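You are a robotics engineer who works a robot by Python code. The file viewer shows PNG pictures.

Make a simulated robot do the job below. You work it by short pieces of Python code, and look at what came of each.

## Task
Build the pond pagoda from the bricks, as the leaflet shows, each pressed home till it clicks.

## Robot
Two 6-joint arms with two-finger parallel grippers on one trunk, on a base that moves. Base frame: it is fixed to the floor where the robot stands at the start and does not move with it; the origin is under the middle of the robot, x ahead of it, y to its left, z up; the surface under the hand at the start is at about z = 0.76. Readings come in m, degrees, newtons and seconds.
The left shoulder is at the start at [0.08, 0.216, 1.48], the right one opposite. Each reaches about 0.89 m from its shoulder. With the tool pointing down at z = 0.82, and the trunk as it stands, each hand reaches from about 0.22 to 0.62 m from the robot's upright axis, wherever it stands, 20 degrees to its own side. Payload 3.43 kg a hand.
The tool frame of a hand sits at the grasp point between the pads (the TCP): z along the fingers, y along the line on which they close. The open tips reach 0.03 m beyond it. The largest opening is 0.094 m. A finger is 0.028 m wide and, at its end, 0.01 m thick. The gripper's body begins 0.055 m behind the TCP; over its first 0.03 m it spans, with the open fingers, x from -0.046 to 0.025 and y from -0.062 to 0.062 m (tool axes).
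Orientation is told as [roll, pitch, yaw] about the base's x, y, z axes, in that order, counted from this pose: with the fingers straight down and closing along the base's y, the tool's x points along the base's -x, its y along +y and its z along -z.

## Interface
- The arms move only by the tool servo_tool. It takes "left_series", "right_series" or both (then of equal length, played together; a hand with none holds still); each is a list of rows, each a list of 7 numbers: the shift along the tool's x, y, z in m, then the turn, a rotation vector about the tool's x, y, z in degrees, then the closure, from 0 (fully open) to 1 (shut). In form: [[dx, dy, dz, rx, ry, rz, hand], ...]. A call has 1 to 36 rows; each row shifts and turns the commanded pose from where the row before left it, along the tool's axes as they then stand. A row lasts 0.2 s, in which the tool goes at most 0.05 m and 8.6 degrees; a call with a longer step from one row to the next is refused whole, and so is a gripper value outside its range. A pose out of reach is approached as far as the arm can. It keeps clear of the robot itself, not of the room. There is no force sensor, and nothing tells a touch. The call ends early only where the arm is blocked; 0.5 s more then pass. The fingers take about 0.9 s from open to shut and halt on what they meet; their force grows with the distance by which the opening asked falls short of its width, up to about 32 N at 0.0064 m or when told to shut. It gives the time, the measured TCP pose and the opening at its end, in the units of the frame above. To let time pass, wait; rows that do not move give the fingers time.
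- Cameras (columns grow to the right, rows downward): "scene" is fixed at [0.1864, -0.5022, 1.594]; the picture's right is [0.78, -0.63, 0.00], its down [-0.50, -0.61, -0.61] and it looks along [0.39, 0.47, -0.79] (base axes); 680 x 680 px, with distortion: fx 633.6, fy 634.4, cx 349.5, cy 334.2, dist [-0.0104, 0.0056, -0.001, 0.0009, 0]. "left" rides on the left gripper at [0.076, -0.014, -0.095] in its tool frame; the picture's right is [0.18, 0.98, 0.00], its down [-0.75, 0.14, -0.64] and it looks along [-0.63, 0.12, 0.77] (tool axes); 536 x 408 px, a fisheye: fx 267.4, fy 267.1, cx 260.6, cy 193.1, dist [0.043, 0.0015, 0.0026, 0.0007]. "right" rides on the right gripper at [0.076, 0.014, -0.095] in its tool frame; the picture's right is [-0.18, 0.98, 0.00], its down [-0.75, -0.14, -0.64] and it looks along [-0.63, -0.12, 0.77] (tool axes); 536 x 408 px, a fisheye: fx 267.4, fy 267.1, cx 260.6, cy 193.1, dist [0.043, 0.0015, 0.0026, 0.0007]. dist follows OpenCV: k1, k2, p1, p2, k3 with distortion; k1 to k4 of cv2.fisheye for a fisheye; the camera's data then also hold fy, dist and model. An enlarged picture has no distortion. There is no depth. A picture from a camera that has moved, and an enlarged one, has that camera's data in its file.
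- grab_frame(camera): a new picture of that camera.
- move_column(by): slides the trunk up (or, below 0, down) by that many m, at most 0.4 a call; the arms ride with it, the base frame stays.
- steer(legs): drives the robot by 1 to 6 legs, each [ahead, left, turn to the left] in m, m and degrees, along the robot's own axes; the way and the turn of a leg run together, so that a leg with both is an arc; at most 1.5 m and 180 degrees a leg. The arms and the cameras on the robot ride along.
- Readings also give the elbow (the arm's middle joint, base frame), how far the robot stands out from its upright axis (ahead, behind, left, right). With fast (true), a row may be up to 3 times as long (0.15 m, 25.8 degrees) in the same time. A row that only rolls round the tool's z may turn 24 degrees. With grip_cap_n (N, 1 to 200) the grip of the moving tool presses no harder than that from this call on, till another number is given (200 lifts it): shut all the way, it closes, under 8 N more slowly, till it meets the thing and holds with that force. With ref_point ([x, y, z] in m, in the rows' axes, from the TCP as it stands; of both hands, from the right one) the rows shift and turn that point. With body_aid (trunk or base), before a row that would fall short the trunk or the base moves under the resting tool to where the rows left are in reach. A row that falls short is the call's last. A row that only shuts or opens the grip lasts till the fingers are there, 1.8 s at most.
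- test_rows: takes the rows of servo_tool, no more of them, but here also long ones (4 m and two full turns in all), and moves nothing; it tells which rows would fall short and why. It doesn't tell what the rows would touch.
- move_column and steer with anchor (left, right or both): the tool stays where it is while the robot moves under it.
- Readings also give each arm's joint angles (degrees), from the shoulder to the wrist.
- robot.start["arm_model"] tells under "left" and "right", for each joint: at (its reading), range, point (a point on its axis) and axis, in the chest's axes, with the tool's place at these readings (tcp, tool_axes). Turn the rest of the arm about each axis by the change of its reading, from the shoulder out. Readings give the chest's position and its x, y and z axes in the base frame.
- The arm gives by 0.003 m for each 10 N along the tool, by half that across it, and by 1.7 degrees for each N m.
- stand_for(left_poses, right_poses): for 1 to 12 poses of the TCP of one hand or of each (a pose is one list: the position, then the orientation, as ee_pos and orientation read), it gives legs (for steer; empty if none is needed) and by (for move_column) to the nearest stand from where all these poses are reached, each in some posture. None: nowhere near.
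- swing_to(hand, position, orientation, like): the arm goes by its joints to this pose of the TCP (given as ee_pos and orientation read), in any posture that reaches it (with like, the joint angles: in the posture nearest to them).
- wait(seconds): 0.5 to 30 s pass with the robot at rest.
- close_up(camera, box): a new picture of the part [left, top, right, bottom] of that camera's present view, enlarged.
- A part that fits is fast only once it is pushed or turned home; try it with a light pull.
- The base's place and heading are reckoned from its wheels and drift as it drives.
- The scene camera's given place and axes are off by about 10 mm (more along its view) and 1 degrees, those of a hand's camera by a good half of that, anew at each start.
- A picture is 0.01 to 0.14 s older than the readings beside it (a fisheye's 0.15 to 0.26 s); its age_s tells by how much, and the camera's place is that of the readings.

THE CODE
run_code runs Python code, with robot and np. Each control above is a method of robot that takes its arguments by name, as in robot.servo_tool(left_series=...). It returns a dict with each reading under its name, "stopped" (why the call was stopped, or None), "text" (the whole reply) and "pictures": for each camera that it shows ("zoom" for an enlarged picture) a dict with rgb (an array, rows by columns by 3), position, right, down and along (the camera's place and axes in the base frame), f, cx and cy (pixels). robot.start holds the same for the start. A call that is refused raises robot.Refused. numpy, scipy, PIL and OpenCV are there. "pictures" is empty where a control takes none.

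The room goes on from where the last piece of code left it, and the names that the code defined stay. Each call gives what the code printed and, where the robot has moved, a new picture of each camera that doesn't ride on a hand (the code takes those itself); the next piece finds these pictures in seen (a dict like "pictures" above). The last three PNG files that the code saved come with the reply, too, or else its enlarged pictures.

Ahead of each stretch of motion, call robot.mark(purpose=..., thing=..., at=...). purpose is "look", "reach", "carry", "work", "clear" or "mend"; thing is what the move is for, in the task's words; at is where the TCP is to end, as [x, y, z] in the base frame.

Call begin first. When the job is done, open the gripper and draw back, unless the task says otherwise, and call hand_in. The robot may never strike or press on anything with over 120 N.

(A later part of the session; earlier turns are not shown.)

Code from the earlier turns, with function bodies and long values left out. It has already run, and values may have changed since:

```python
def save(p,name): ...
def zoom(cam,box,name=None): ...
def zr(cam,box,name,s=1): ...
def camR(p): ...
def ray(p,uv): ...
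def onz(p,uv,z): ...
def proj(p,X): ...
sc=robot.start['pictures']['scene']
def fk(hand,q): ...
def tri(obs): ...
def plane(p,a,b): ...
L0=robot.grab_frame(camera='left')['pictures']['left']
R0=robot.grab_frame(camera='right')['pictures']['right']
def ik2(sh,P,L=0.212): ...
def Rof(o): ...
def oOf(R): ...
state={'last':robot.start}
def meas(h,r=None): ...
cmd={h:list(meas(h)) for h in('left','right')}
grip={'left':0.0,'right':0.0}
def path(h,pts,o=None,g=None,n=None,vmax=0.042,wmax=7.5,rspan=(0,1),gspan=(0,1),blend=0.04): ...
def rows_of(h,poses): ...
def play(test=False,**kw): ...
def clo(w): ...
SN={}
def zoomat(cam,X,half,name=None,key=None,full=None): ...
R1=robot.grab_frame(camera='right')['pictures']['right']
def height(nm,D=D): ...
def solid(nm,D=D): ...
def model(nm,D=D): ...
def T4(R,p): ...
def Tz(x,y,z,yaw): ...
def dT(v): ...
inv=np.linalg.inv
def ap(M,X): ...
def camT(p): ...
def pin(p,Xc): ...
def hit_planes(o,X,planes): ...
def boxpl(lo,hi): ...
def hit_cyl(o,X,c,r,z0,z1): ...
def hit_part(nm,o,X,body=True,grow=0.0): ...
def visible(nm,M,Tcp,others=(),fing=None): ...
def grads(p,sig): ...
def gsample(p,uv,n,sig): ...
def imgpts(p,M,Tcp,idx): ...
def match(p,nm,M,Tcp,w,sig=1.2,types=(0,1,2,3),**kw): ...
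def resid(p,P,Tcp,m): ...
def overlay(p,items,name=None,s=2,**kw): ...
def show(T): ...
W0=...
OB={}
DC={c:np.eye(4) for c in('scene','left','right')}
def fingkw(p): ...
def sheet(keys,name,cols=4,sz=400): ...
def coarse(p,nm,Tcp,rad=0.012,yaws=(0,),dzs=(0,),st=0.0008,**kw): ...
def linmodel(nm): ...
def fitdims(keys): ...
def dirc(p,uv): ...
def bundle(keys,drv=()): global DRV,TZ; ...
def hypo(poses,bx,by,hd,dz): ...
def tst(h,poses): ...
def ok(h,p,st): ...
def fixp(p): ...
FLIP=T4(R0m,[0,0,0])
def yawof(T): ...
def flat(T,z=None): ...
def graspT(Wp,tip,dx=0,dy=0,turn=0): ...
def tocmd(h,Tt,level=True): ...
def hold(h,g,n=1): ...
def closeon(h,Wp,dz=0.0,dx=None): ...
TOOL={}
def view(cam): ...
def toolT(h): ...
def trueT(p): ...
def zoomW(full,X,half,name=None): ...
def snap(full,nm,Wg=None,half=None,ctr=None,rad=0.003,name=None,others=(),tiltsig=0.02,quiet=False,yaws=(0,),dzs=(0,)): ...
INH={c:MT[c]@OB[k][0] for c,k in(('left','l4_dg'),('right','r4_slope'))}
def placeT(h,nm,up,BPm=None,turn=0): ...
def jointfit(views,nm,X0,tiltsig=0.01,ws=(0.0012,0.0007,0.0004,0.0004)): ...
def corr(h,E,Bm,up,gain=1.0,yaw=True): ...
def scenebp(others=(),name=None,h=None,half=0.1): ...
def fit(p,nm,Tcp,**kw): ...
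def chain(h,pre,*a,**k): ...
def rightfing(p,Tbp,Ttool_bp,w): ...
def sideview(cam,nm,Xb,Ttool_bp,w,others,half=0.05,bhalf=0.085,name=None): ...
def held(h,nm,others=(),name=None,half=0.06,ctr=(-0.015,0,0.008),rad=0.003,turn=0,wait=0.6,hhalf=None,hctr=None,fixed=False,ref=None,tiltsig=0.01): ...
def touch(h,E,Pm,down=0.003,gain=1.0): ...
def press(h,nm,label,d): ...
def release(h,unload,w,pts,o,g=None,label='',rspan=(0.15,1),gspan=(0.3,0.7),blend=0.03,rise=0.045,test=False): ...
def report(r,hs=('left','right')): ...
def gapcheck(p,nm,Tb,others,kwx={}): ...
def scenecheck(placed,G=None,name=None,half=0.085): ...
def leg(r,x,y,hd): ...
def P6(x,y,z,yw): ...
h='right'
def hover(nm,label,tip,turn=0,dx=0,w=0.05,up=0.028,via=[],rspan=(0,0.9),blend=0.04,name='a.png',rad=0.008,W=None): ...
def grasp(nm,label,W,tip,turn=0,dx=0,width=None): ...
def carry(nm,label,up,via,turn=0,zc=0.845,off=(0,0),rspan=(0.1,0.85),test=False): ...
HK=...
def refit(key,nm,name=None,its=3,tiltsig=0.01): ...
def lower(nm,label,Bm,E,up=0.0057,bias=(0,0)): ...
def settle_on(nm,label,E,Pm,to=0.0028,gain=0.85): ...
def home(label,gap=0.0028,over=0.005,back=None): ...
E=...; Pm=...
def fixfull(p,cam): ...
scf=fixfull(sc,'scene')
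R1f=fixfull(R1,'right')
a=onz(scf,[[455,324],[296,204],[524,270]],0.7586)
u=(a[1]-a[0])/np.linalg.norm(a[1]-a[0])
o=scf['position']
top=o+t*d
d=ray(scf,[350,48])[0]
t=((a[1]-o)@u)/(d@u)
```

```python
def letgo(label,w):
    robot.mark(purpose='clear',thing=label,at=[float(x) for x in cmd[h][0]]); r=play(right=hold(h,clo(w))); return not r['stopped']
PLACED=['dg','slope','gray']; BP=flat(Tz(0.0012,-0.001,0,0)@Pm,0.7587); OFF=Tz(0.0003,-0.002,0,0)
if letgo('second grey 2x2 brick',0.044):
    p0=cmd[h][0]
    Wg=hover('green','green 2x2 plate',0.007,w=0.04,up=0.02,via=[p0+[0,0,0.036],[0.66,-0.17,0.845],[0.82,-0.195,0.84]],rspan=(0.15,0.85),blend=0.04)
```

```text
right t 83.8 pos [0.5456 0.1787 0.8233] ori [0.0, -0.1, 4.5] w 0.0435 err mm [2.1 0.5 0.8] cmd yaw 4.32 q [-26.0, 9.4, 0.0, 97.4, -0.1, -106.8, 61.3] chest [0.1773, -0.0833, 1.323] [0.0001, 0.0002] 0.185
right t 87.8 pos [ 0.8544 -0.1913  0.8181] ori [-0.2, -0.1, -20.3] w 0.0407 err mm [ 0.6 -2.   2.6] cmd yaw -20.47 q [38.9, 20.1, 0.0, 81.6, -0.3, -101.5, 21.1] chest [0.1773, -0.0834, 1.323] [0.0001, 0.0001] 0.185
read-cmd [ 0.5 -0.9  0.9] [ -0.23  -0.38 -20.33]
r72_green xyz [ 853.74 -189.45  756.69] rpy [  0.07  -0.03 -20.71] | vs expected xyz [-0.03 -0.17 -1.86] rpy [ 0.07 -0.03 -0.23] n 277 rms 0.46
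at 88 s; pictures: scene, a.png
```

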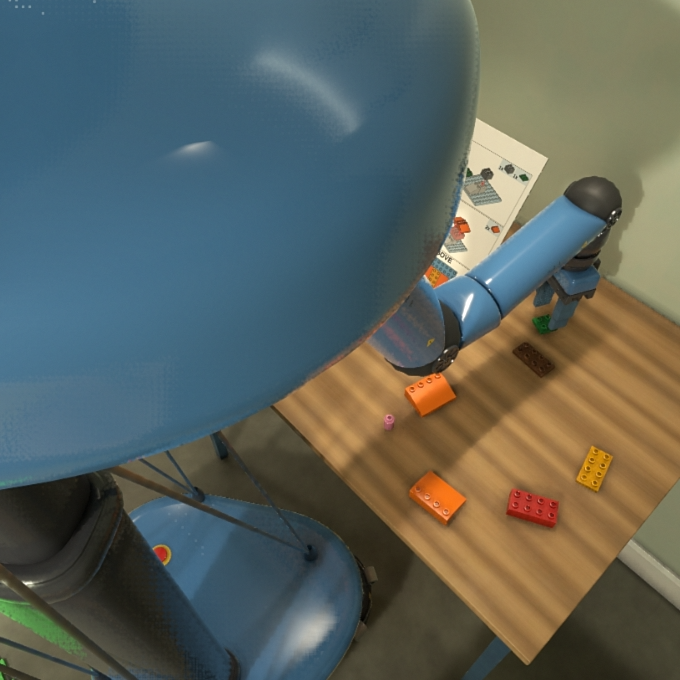

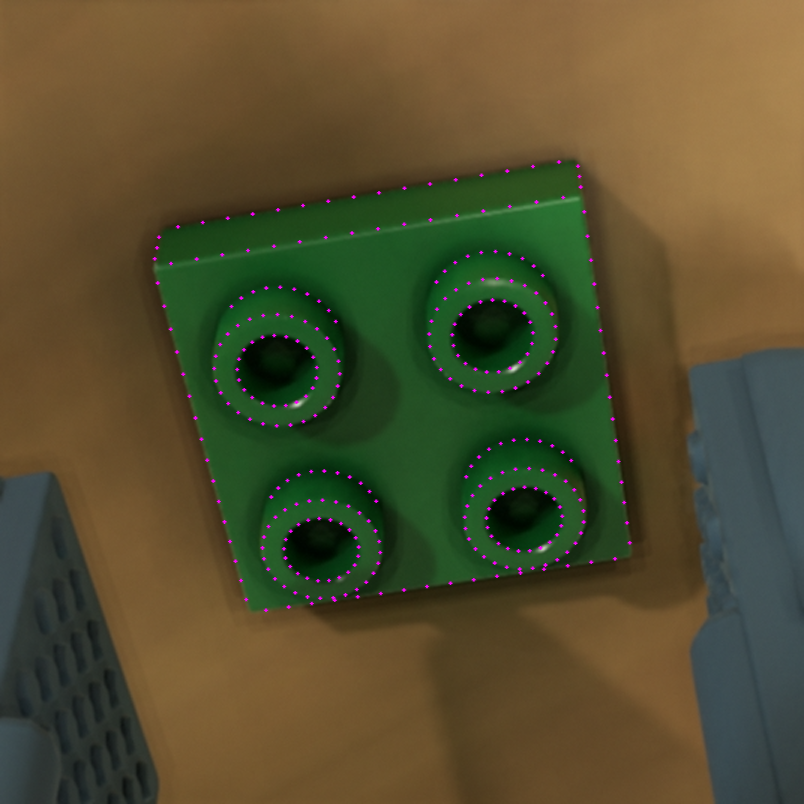

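```python
def descend(nm,label,W,tip,turn=0,dx=0):
    Tg=graspT(W,tip,dx=dx,turn=turn); p=Tg[:3,3]; R=Rof([0,0,oOf(cmd[h][1])[2]+((oOf(Tg[:3,:3])[2]-oOf(TOOL[h][:3,:3])[2]+180)%360-180)])
    p0=cmd[h][0]; robot.mark(purpose='reach',thing=label,at=[float(x) for x in p]); r=play(right=path(h,[[p[0],p[1],0.45*p[2]+0.55*p0[2]],p],R,n=3,rspan=(0,0.5),blend=0.008))
    if r['stopped']: return None
    r=robot.wait(seconds=0.5); state['last']=r; V=view(h); state['V']=V; print('read-cmd',((V['read']-cmd[h][0])*1000).round(1),oOf(TOOL[h][:3,:3]).round(2))
    W=snap(V,nm,W,rad=0.002,name='a.png',tiltsig=0.004); print('in tool',show(FLIP@inv(TOOL[h])@W)); return W
Wg=descend('green','green 2x2 plate',Wg,0.0073)
zoomW(view('scene'),[0.853,-0.187,0.77],0.05,name='b.png');
```

```text
right t 89.5 pos [ 0.8546 -0.1905  0.7942] ori [-0.1, 0.3, -20.9] w 0.0407 err mm [ 0.9 -1.   0.2] cmd yaw -20.85 q [39.1, 20.2, 0.0, 77.3, 0.1, -97.7, 21.6] chest [0.1774, -0.0835, 1.323] [0.0001, 0.0001] 0.185
read-cmd [ 2.3 -0.8  0.1] [ -0.05   0.26 -20.81]
r73_green xyz [ 853.22 -189.63  758.36] rpy [  0.02  -0.08 -20.66] | vs expected xyz [-0.42 -0.35  1.67] rpy [-0.04 -0.05  0.04] n 273 rms 0.45
in tool xyz [ -0.26  -0.32 -35.63] rpy [ 0.07 -0.34  0.15]
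at 90 s; pictures: scene, a.png, b.png
```

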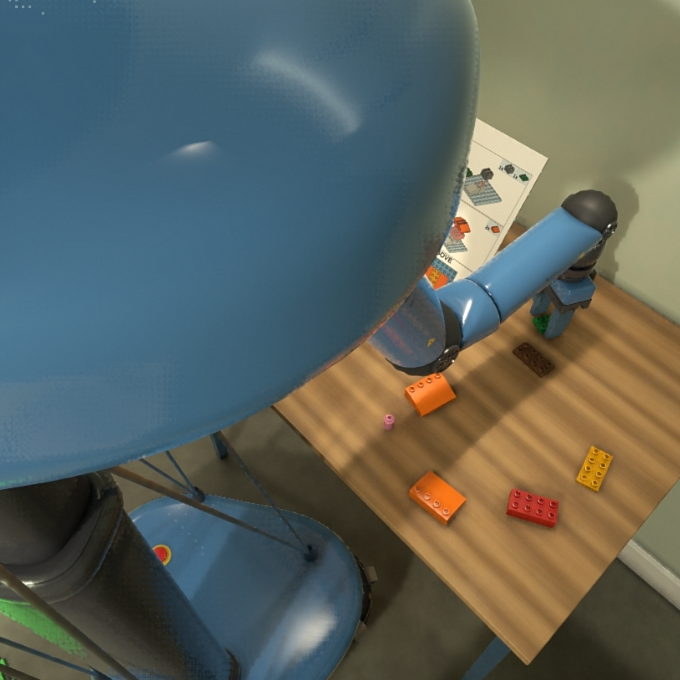

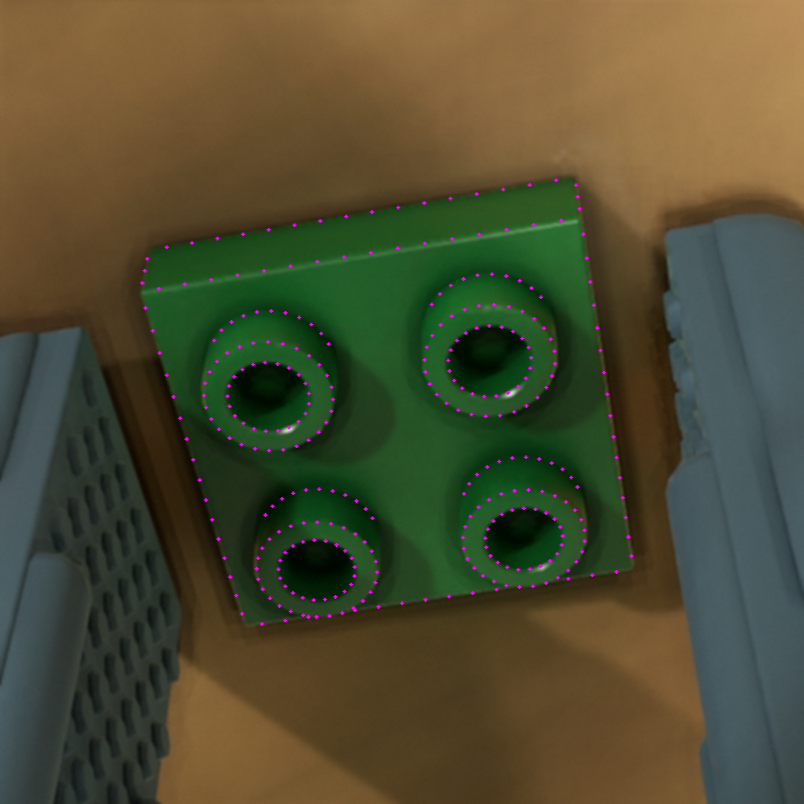

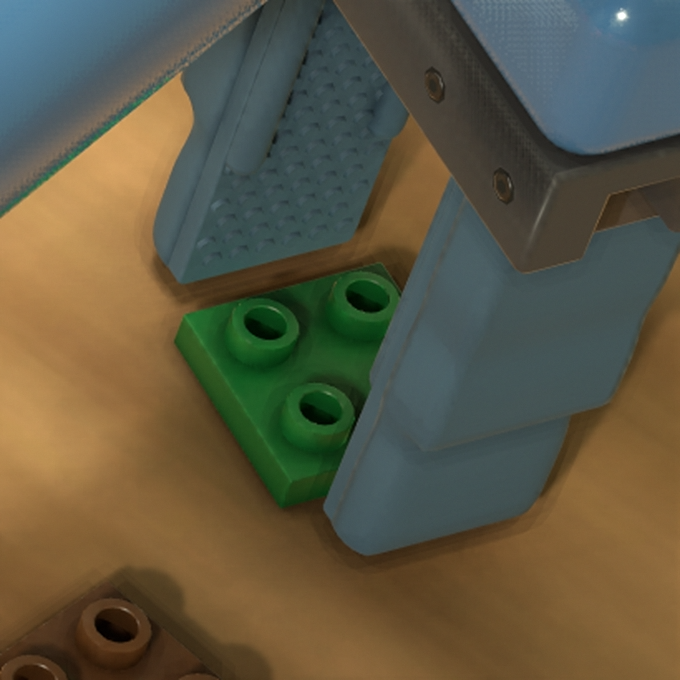

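```python
pr_=SN[state['key']]; Tr=OB[state['key']][0]
S=view('scene'); q=zoomW(S,[0.853,-0.187,0.77],0.05); Ci=inv(q['T']); G=W0['green']
kw=dict(fing=(Ci@G@inv(Wg)@TOOL[h],0.0407))
Tq=coarse(q,'green',Ci@G,rad=0.002,st=0.0004,**kw); Tq,m=fit(q,'green',Tq,tiltsig=0.001,**kw); print(show(q['T']@Tq),len(m['idx']),m['rms'])
def inpart(p,T):
    M=inv(T); z=dict(p); z['position']=M[:3,3]; z['right'],z['down'],z['along']=M[:3,:3].T; return z
X,e=tri([(inpart(q,Tq),[186,281]),(inpart(pr_,Tr),[(667+.5)/1.5-.5,(232+.5)/1.5-.5])]); print('tip corner in plate frame',X*1000,e)
print('predicted',ap(inv(Wg)@TOOL[h],[[0.0138,0.0407/2+0.0006,0.03]])*1000)
```

```text
xyz [ 853.49 -187.33  758.54] rpy [ -0.01  -0.01 -20.45] 152 0.36412349885551953
tip corner in plate frame [-12.3562  21.5535   5.0406] [np.float64(0.0005), np.float64(0.0005)]
predicted [[-13.4526  21.31     5.6818]]
at 90 s; pictures: 589_zoom.png
```

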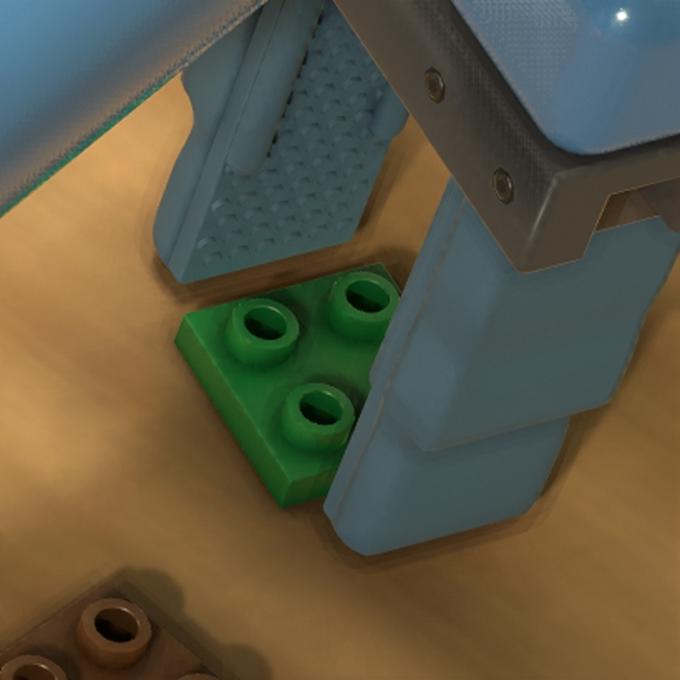

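```python
p=cmd[h][0]+[0,-0.0003,0.0021]; R=cmd[h][1]
robot.mark(purpose='reach',thing='green 2x2 plate',at=[float(x) for x in p])
r=play(right=[(p,R,grip[h]),(p,R,grip[h]),(p,R,1.0)])
r=robot.wait(seconds=0.5); report(r,(h,)); V=view(h)
W=snap(V,'green',Wg,rad=0.002,name='a.png',tiltsig=0.01,dzs=(-0.001,0,0.001)); INH[h]=inv(TOOL[h])@W; print('in tool',show(FLIP@INH[h]))
zoomW(view('scene'),[0.853,-0.187,0.77],0.05,name='b.png');
```

```text
right t 91.1 pos [ 0.8545 -0.1903  0.7976] ori [-0.1, 0.2, -20.9] w 0.0249 err mm [ 0.8 -0.5  1.5] cmd yaw -20.85 q [39.0, 20.2, 0.0, 77.6, 0.0, -98.1, 21.6] chest [0.1774, -0.0835, 1.323] [0.0002, 0.0001] 0.185
right t 91.6 pos [ 0.8545 -0.1903  0.7976] ori [-0.1, 0.2, -20.9] w 0.0246 err mm [ 0.8 -0.5  1.5] cmd yaw -20.85 q [39.0, 20.2, 0.0, 77.6, 0.0, -98.1, 21.6] chest [0.1774, -0.0834, 1.323] [0.0002, 0.0001] 0.185
r74_green xyz [ 853.49 -189.76  757.67] rpy [  0.27  -0.48 -20.66] | vs expected xyz [ 0.3  -0.03 -0.69] rpy [ 0.25 -0.4   0.  ] n 197 rms 0.42
in tool xyz [ -0.15  -0.01 -38.42] rpy [ 0.4  -0.59  0.15]
at 92 s; pictures: scene, a.png, b.png
```

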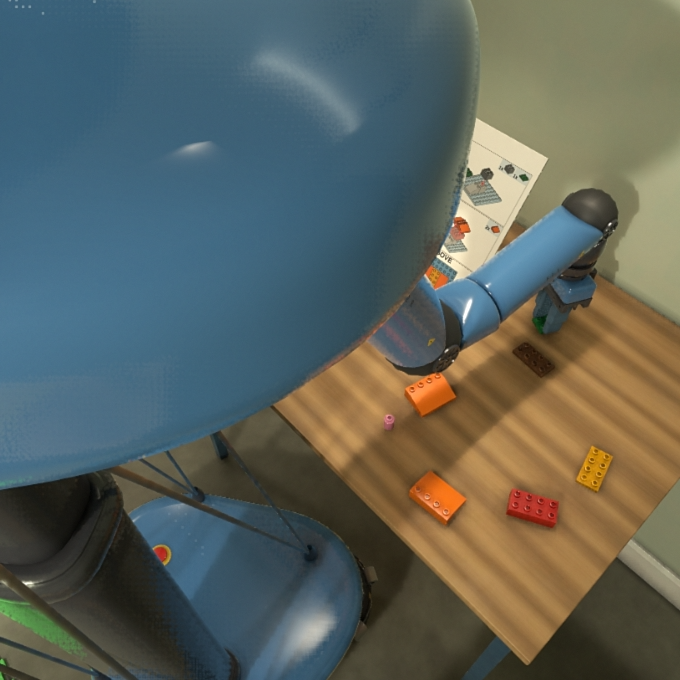

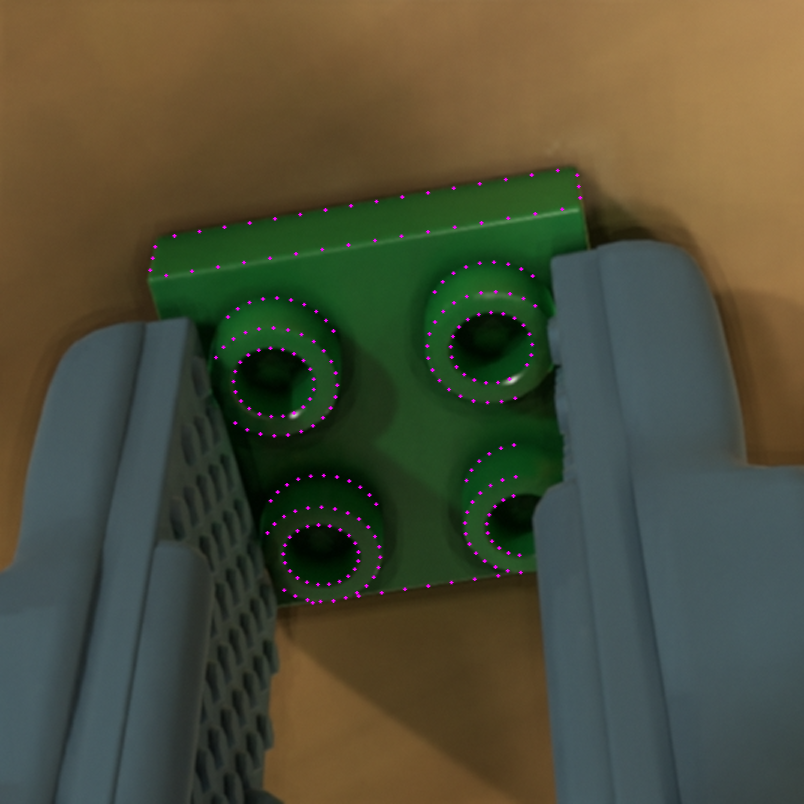

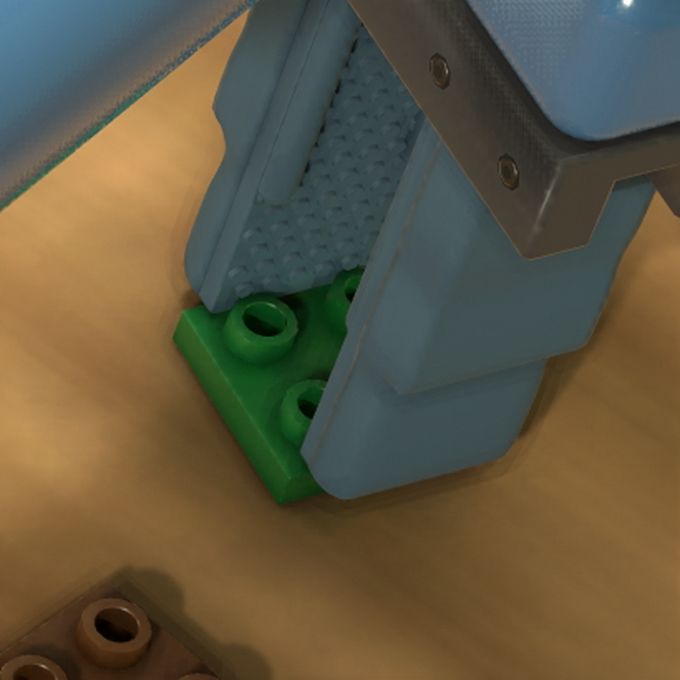

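```python
p=cmd[h][0]+[0,0,0.008]
robot.mark(purpose='carry',thing='green 2x2 plate',at=[float(x) for x in placeT(h,'green',0.0)[:3,3]])
r=play(right=path(h,[p],n=2))
r=robot.wait(seconds=1.0); report(r,(h,)); V=view(h)
W=snap(V,'green',TOOL[h]@INH[h],rad=0.002,name='a.png',tiltsig=0.01); print('in tool',show(FLIP@inv(TOOL[h])@W))
```

```text
right t 92.3 pos [ 0.856  -0.1903  0.8046] ori [-0.1, 0.2, -20.9] w 0.0246 err mm [ 2.3 -0.5  0.5] cmd yaw -20.85 q [39.1, 20.2, 0.0, 79.1, 0.0, -99.6, 21.5] chest [0.1773, -0.0834, 1.323] [0.0001, 0.0001] 0.185
right t 93.3 pos [ 0.8562 -0.1903  0.8045] ori [-0.1, 0.2, -20.9] w 0.0246 err mm [ 2.5 -0.5  0.4] cmd yaw -20.85 q [39.1, 20.2, 0.0, 79.1, 0.0, -99.5, 21.5] chest [0.1774, -0.0835, 1.323] [0.0002, 0.0001] 0.185
r75_green xyz [ 853.44 -189.7   765.69] rpy [  0.31  -0.34 -20.57] | vs expected xyz [-0.04 -0.    0.03] rpy [-0.01  0.08 -0.  ] n 196 rms 0.45
in tool xyz [ -0.19  -0.01 -38.39] rpy [ 0.39 -0.51  0.14]
at 93 s; pictures: scene, a.png
```

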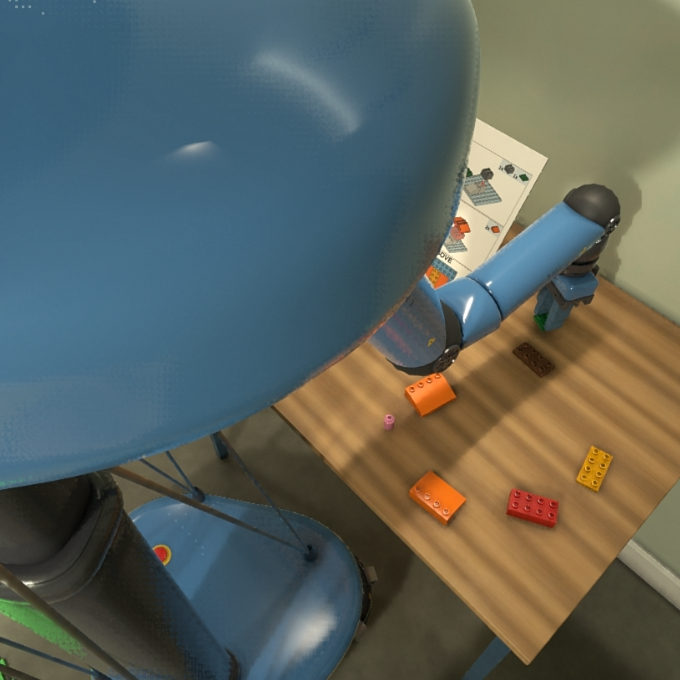

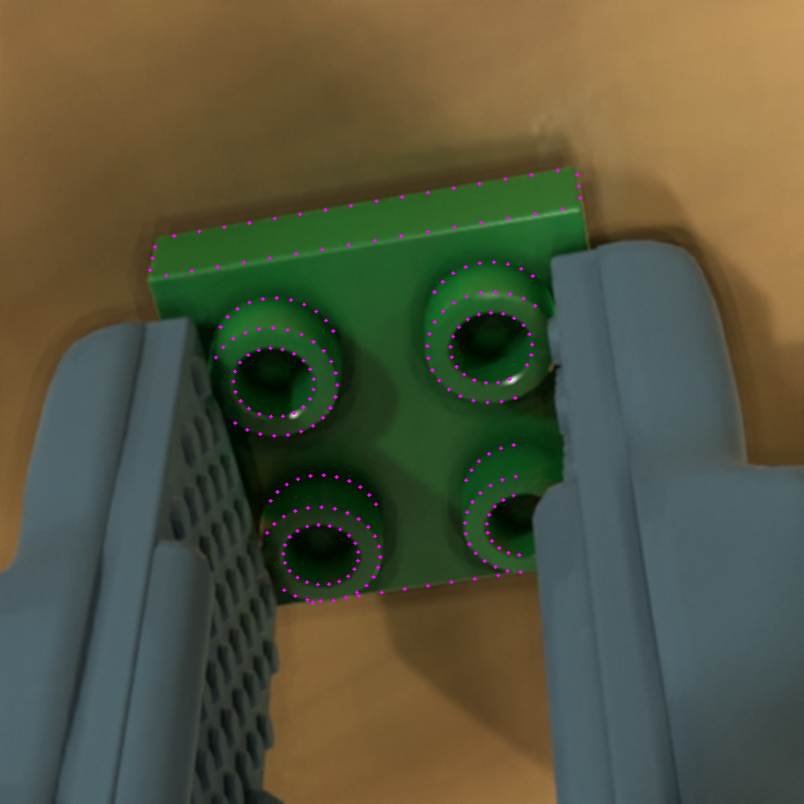

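```python
INH[h]=inv(TOOL[h])@W
Tt=placeT(h,'green',0.010); pR=Tt[:3,3]; p0=cmd[h][0]
ps=path(h,[p0+[-0.01,0,0.035],[0.66,-0.17,0.845],[0.53,0.10,0.86],[pR[0],pR[1],0.86],pR],Tt[:3,:3],rspan=(0.1,0.8),blend=0.03)
rr=play(test=True,right=ps)
if 'every row' in rr['text']:
    robot.mark(purpose='carry',thing='green 2x2 plate',at=[float(x) for x in pR]); r=play(right=ps)
    HK=dict(others=PLACED,name='h',ctr=(-0.035,0.015,0.008),half=0.07,fixed=True)
    if not r['stopped']: Bm,Pm,E=held(h,'green',rad=0.005,wait=0.8,**HK)
```

```text
20 rows: right hand would fall short: row 14 (row 14: joint 5 at its end (1 is at the shoulder); short by 0.011 m and 1.0 degrees; another posture of the arm reaches the last pose; with body_aid the robot looks for a place from which the rows are in reach)
at 93 s; pictures: scene
```

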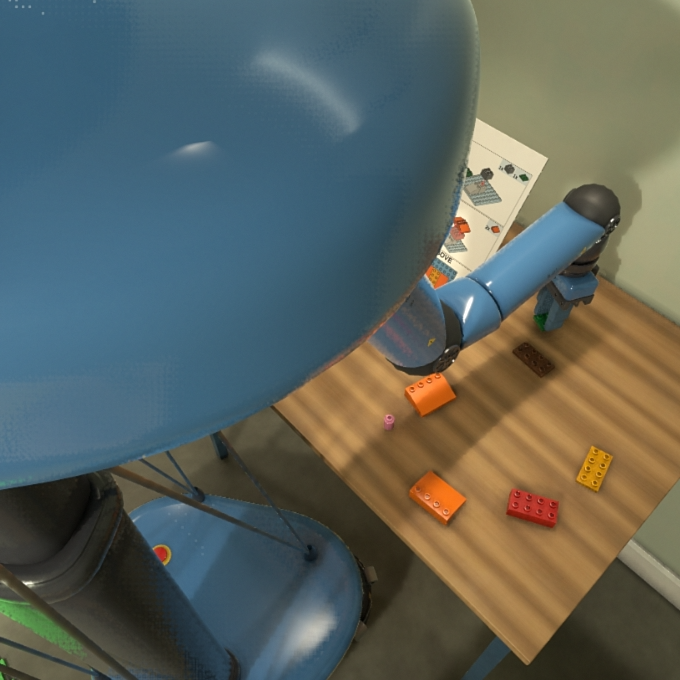

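```python
ps=path(h,[p0+[-0.01,0,0.03],[0.66,-0.17,0.838],[0.495,0.125,0.842],[pR[0],pR[1],0.842],pR],Tt[:3,:3],rspan=(0.1,0.8),blend=0.03)
print(np.array([q[0] for q in ps[-8:]]))
rr=play(test=True,right=ps)
if 'every row' in rr['text']:
    robot.mark(purpose='carry',thing='green 2x2 plate',at=[float(x) for x in pR]); r=play(right=ps)
    HK=dict(others=PLACED,name='h',ctr=(-0.035,0.015,0.008),half=0.07,fixed=True)
    if not r['stopped']: Bm,Pm,E=held(h,'green',rad=0.005,wait=0.8,**HK)
```

```text
[[0.5484 0.0295 0.8407]
 [0.528  0.0661 0.8412]
 [0.5076 0.1027 0.8417]
 [0.4953 0.1425 0.842 ]
 [0.4938 0.1826 0.842 ]
 [0.4932 0.2124 0.8392]
 [0.4931 0.2217 0.8235]
 [0.4931 0.2217 0.8135]]
19 rows: every row is in reach
right t 97.5 pos [0.4947 0.2214 0.8156] ori [-0.1, -0.1, 3.8] w 0.0246 err mm [ 1.6 -0.3  2.1] cmd yaw 3.7 q [-34.5, 13.1, 0.0, 91.2, -0.1, -104.3, 70.5] chest [0.1774, -0.0835, 1.3231] [0.0002, 0.0001] 0.185
t 98.3 w 0.0246 read-cmd [ 2.1 -0.2  0.3] [-0.17 -0.11  3.82]
in hand xyz [ -0.19   0.05 -38.31] rpy [ 0.54 -0.34  0.13] n 194 rms 0.54
r77_bp xyz [543.1  177.33 757.16] rpy [-0.14 -0.11  3.86] | vs expected xyz [ 1.24 -0.02 -1.24] rpy [-0.14 -0.11  0.01] n 733 rms 0.36
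green vs seat xyz [ 0.97 -0.5  11.75] rpy [ 0.36 -0.51  0.11]
at 98 s; pictures: scene, h1.png, h2.png
```

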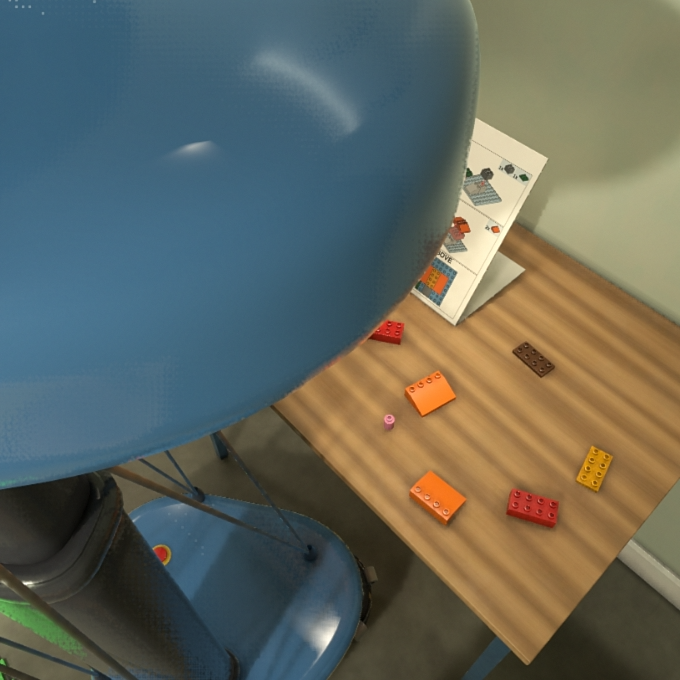

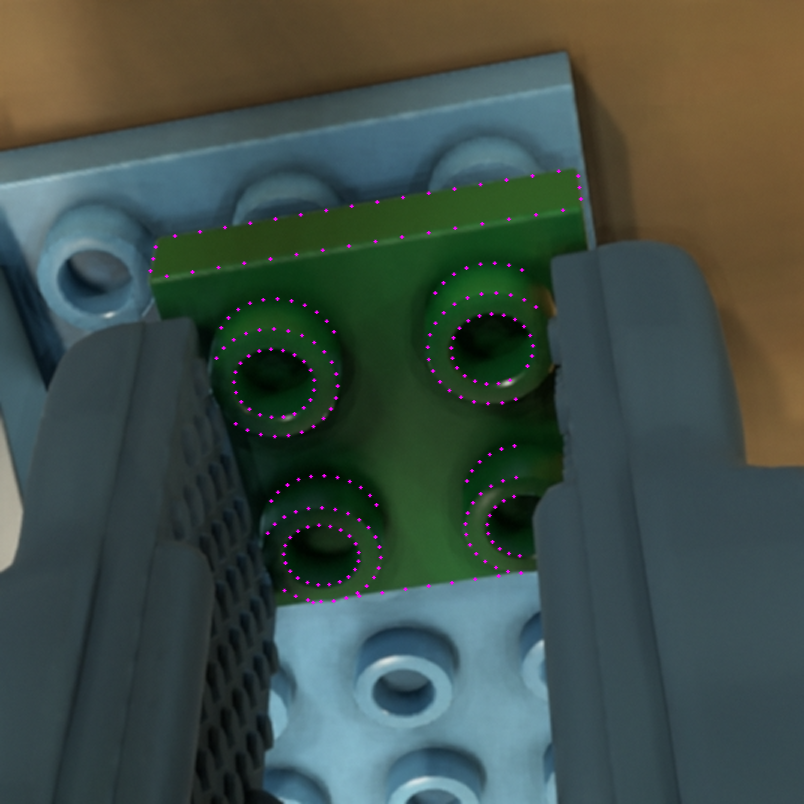

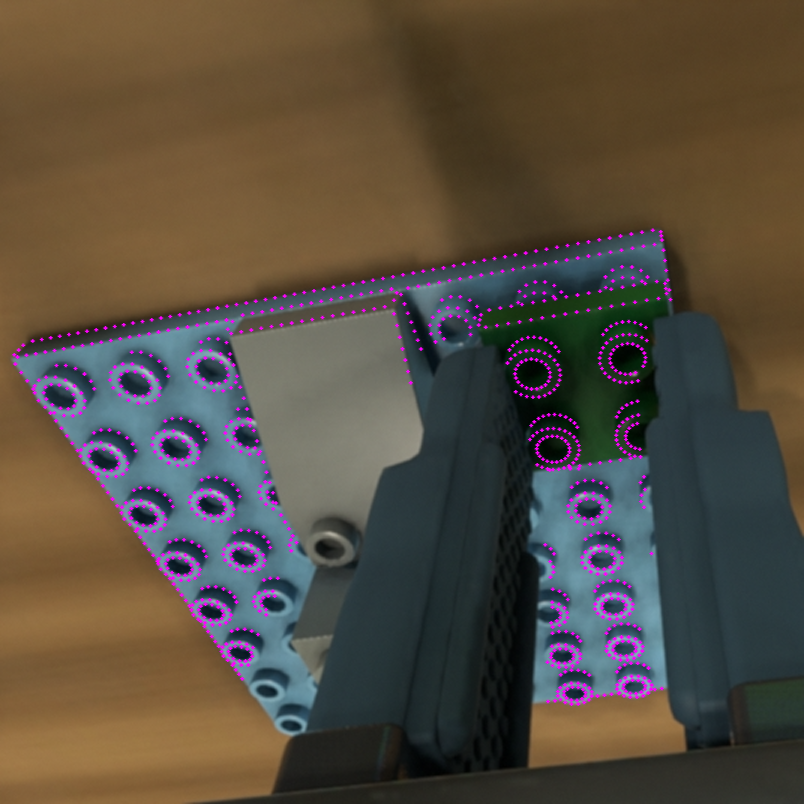

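```python
def approach(nm,label,Bm,Pm,E,gain=0.85,**hk):
    p,R=corr(h,E,Bm,0.0057,gain=gain); robot.mark(purpose='carry',thing=label,at=[float(x) for x in p]); p0=cmd[h][0]
    r=play(right=[(np.array([p[0],p[1],(p[2]+p0[2])/2]),R,grip[h]),(p,R,grip[h])])
    if r['stopped']: return None
    Bm,Pm,E=held(h,nm,**hk)
    if np.hypot(E[0,3],E[1,3])<0.0012 and abs(yawof(E))<0.6 and 0.0044<E[2,3]<0.0075:
        if not settle_on(nm,label,E,Pm): return None
        Bm,Pm,E=held(h,nm,**hk)
    return Bm,Pm,E
Bm,Pm,E=approach('green','green 2x2 plate',Bm,Pm,E,**HK)
```

```text
right t 99.1 pos [0.494  0.2218 0.8087] ori [-0.1, -0.1, 3.8] w 0.0246 err mm [ 1.8 -0.3  1.3] cmd yaw 3.59 q [-34.6, 13.0, 0.0, 89.9, -0.1, -103.1, 70.6] chest [0.1773, -0.0833, 1.323] [0.0001, 0.0002] 0.185
t 99.7 w 0.0246 read-cmd [ 2.7  0.2 -0. ] [-0.13 -0.08  3.94]
in hand xyz [ -0.29   0.07 -38.18] rpy [ 0.51 -0.31  0.14] n 193 rms 0.45
r79_bp xyz [542.98 176.82 757.99] rpy [-0.09 -0.09  3.98] | vs expected xyz [ 1.72 -0.12 -0.72] rpy [-0.09 -0.09  0.14] n 703 rms 0.34
green vs seat xyz [0.37 0.59 4.81] rpy [ 0.35 -0.5   0.1 ]
right t 100.4 pos [0.4926 0.2205 0.8082] ori [0.0, -0.1, 4.0] w 0.0246 err mm [ 0.7 -1.1  2.8] cmd yaw 3.59 q [-34.7, 12.9, 0.0, 89.8, -0.1, -102.8, 70.6] chest [0.1771, -0.0836, 1.3231] [0.0, 0.0] 0.185
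t 101.0 w 0.0246 read-cmd [ 2.  -0.8  0.2] [-0.02 -0.12  3.89]
in hand xyz [ -0.25   0.07 -38.21] rpy [ 0.51 -0.36  0.13] n 194 rms 0.37
r81_bp xyz [542.77 176.98 757.51] rpy [ 0.02 -0.1   4.03] | vs expected xyz [ 0.69 -0.93 -0.96] rpy [ 0.02 -0.1   0.19] n 693 rms 0.34
green vs seat xyz [0.31 0.05 3.19] rpy [ 0.35 -0.53  0.01]
at 101 s; pictures: scene, h1.png, h2.png
```

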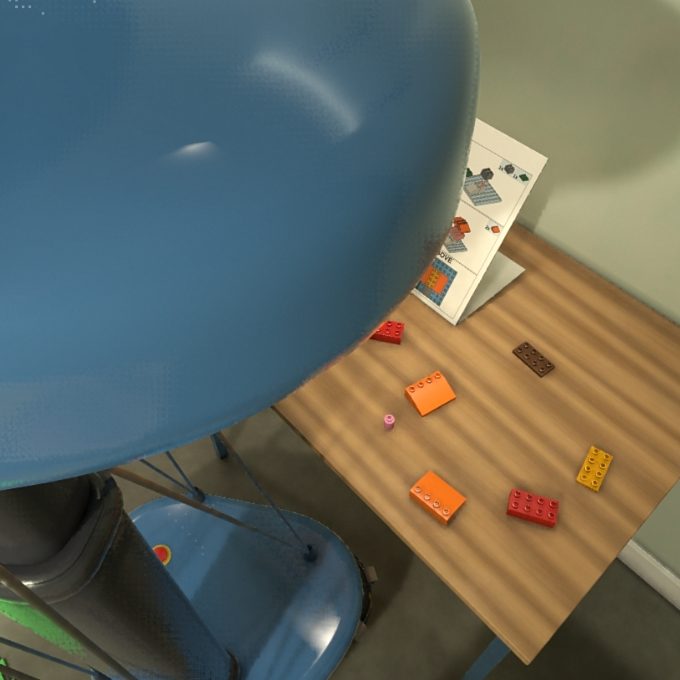

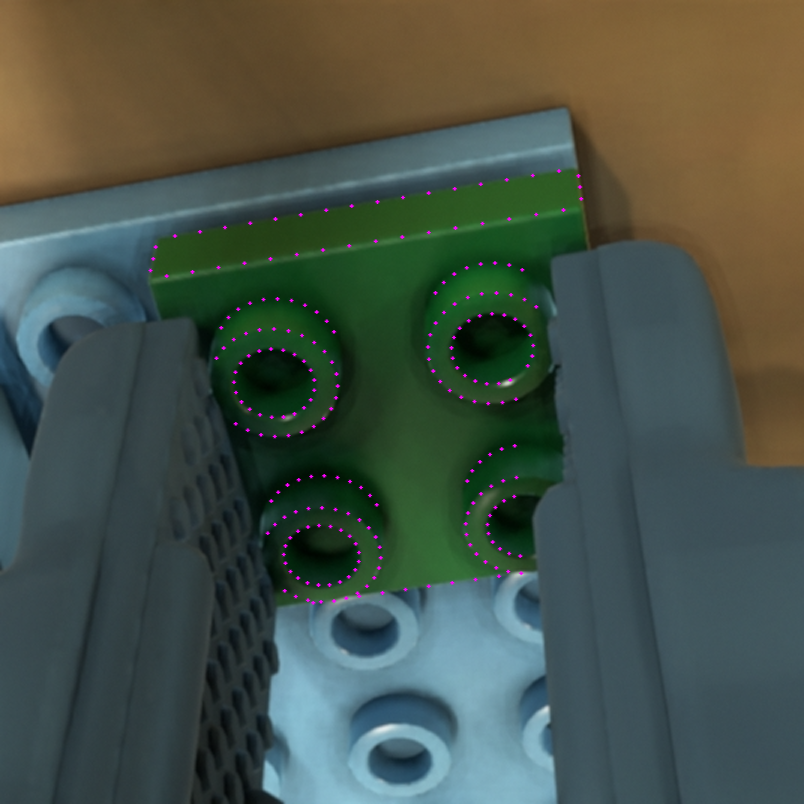

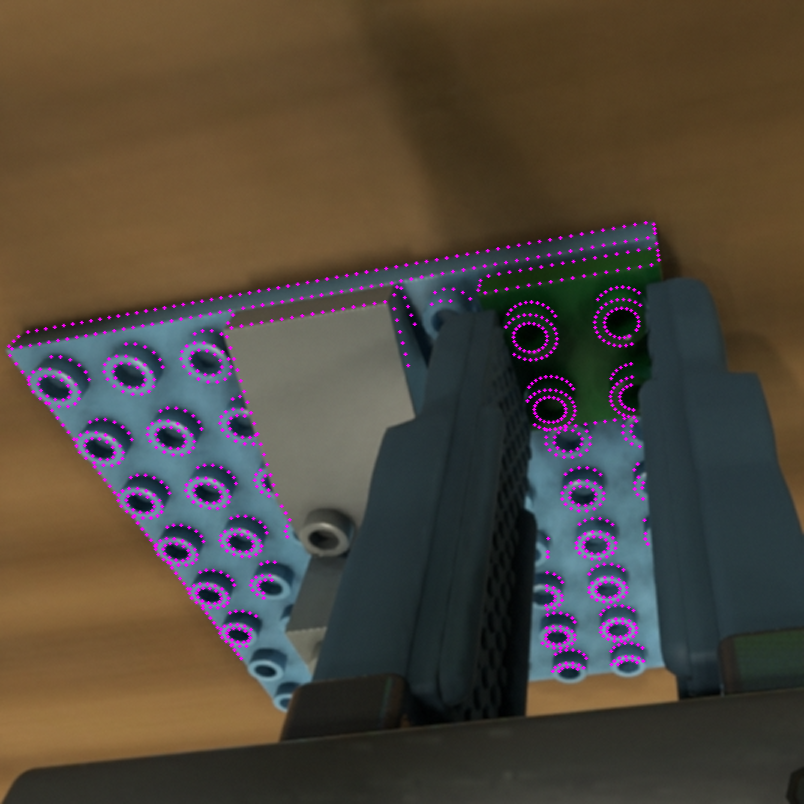

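```python
if home('green 2x2 plate',gap=0.003):
    Bm,Pm,E=held(h,'green',**HK); print(state['last']['chest axes'])
```

```text
right t 102.6 pos [0.4933 0.2227 0.8037] ori [0.0, -0.2, 3.7] w 0.0246 err mm [1.4 1.1 1.3] cmd yaw 3.59 q [-34.7, 12.8, 0.0, 89.5, -0.2, -102.2, 70.6] chest [0.1773, -0.0834, 1.3229] [0.0001, 0.0001] 0.185
t 103.2 w 0.0246 read-cmd [ 1.6 -0.5  0.8] [-0.06 -0.29  3.95]
in hand xyz [ -0.2    0.05 -38.25] rpy [ 0.4  -0.44  0.13] n 195 rms 0.35
r83_bp xyz [542.97 176.96 757.91] rpy [-0.12 -0.18  4.11] | vs expected xyz [ 0.5  -0.61 -0.02] rpy [-0.12 -0.18  0.27] n 674 rms 0.36
green vs seat xyz [ 0.31  0.11 -0.02] rpy [ 0.45 -0.62 -0.02]
[[0.7681, 0.6403, -0.0001], [-0.6403, 0.7681, 0.0], [0.0, 0.0001, 1.0]]
at 103 s; pictures: scene, h1.png, h2.png
```

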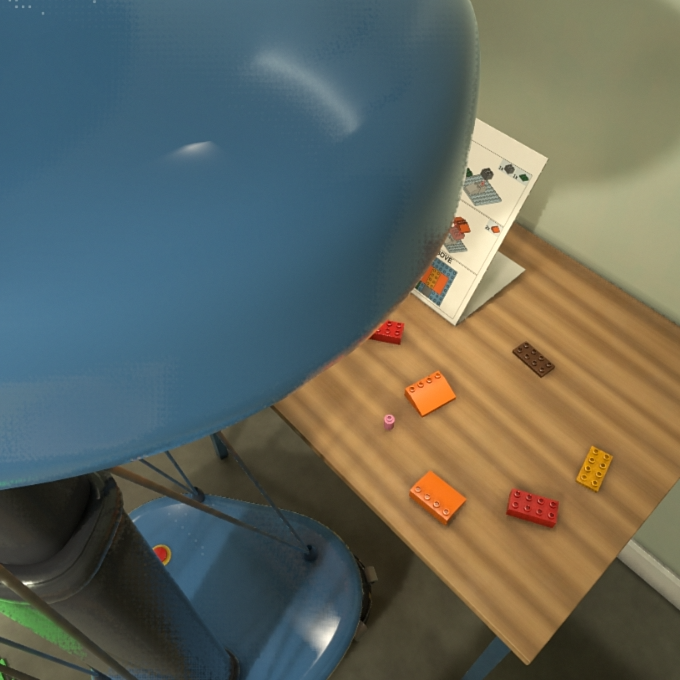

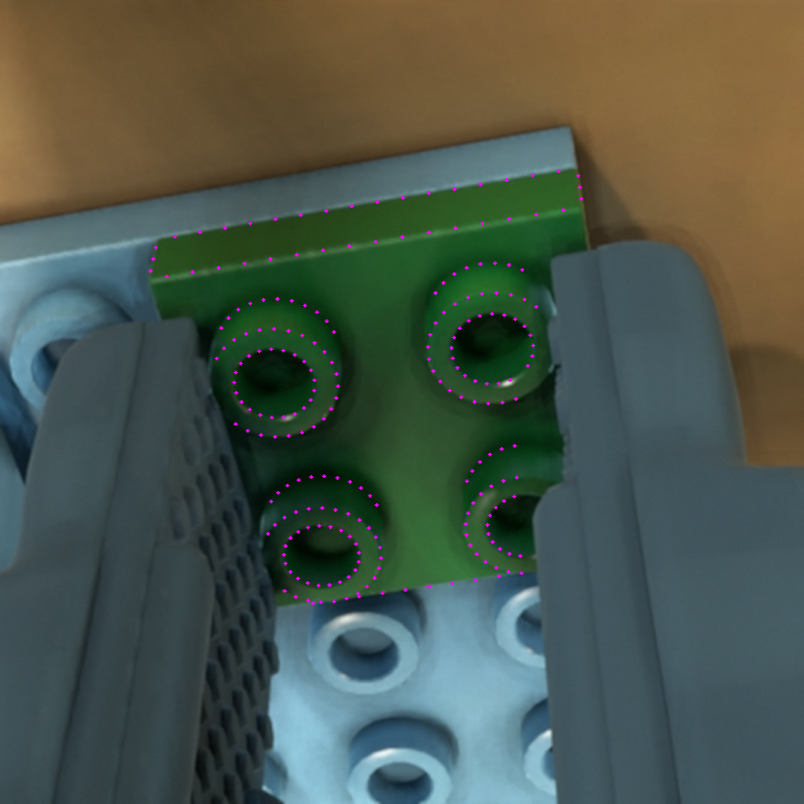

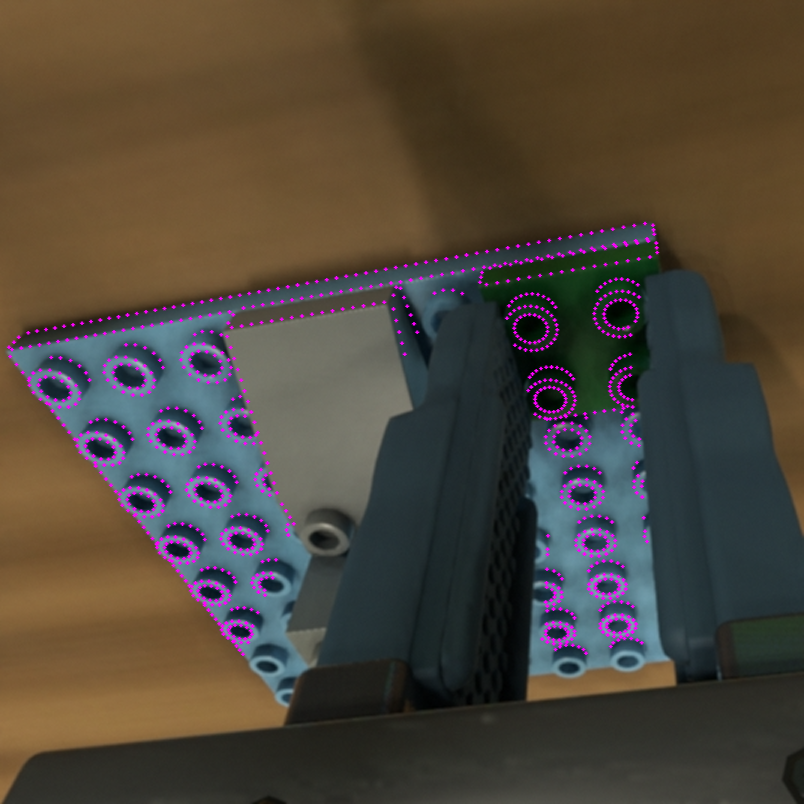

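```python
PLACED=['dg','slope','gray','green']; BP=flat(Tz(0.0017,-0.0004,0,0)@Pm,0.7587); OFF=Tz(0.001,-0.0027,0,0)
def hover(nm,label,tip,turn=0,dx=0,w=0.05,up=0.028,via=[],rspan=(0,0.9),gspan=(0.3,0.8),blend=0.04,name='a.png',rad=0.008,W=None):
    W=OFF@W0[nm] if W is None else W; Tg=graspT(W,tip,dx=dx,turn=turn); p=Tg[:3,3]+[0,0,up]
    ps=path(h,via+[p],Tg[:3,:3],clo(w),rspan=rspan,gspan=gspan,blend=blend)
    t=robot.test_rows(right_series=rows_of(h,ps))['text']
    if 'every row' not in t: print(t); return None
    robot.mark(purpose='reach',thing=label,at=[float(x) for x in Tg[:3,3]])
    r=play(right=ps)
    if r['stopped']: return None
    r=robot.wait(seconds=0.5); state['last']=r; V=view(h); state['V']=V; print('read-cmd',((V['read']-cmd[h][0])*1000).round(1),oOf(TOOL[h][:3,:3]).round(2))
    return snap(V,nm,W,rad=rad,name=name,dzs=(-0.002,0,0.002),tiltsig=0.004)
if letgo('green 2x2 plate',0.032):
    p0=cmd[h][0]
    Wg=hover('brown','brown 2x4 plate',0.003,turn=-90,w=0.078,up=0.016,via=[[p0[0],p0[1],0.84],[0.495,0.125,0.84],[0.66,-0.17,0.835],[0.765,-0.222,0.825]],rspan=(0.3,0.85),blend=0.03)
```

```text
right t 104.2 pos [0.4921 0.2223 0.8034] ori [0.0, -0.2, 3.5] w 0.0317 err mm [0.2 0.7 1. ] cmd yaw 3.59 q [-34.8, 12.6, 0.0, 89.5, -0.2, -102.0, 71.2] chest [0.1772, -0.0835, 1.323] [0.0001, 0.0001] 0.185
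right t 108.2 pos [ 0.7876 -0.2268  0.8068] ori [-0.2, 0.0, -1.2] w 0.0781 err mm [ 2.8 -0.5 -0.7] cmd yaw -1.27 q [43.9, 9.0, 0.0, 95.0, 0.0, -103.8, -2.9] chest [0.1775, -0.0834, 1.323] [0.0003, 0.0001] 0.185
read-cmd [ 1.5  1.  -1.9] [-0.09 -0.24 -1.17]
r84_brown xyz [ 783.39 -226.81  760.07] rpy [-0.12 -0.05 88.54] | vs expected xyz [-0.55  1.37  1.52] rpy [-0.12 -0.05 -0.19] n 518 rms 0.39
at 109 s; pictures: scene, a.png
```

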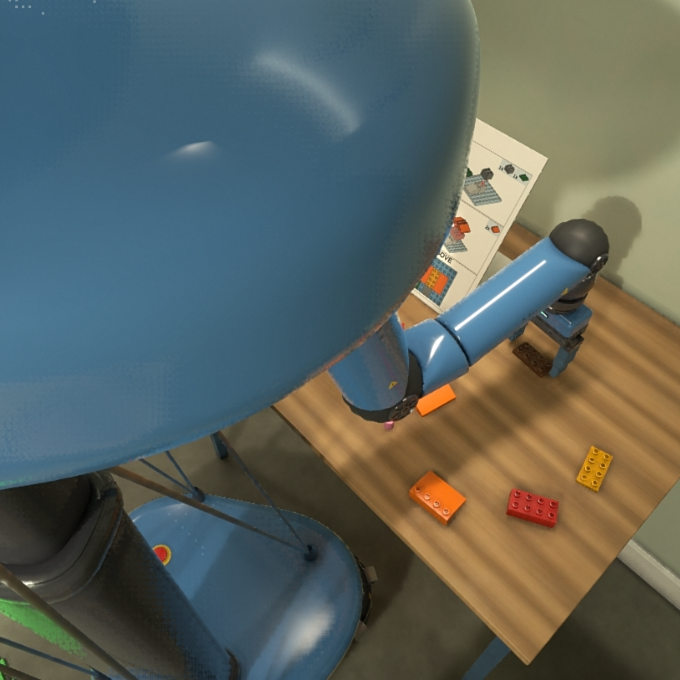

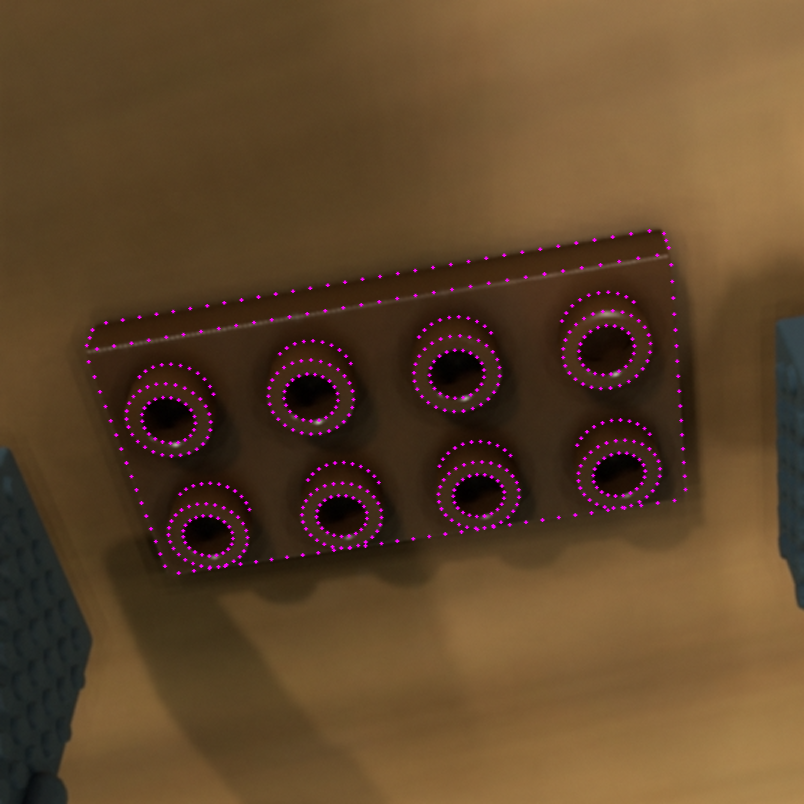

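```python
Wg=descend('brown','brown 2x4 plate',flat(Wg,0.7593),0.0028,turn=-90)
```

```text
right t 109.7 pos [ 0.7838 -0.2258  0.792 ] ori [-0.1, -0.1, -1.6] w 0.0781 err mm [ 0.4  1.  -0.1] cmd yaw -1.56 q [44.0, 8.3, 0.0, 93.1, -0.1, -101.3, -2.4] chest [0.1774, -0.0835, 1.323] [0.0002, 0.0001] 0.185
read-cmd [ 0.8 -0.2 -2. ] [-0.05 -0.04 -1.72]
r85_brown xyz [ 784.41 -226.78  759.72] rpy [-0.04 -0.06 88.49] | vs expected xyz [ 0.05 -1.02  0.42] rpy [-0.04 -0.06 -0.05] n 501 rms 0.35
in tool xyz [  1.     0.08 -32.39] rpy [ 0.   -0.1  90.21]
at 110 s; pictures: scene, a.png
```

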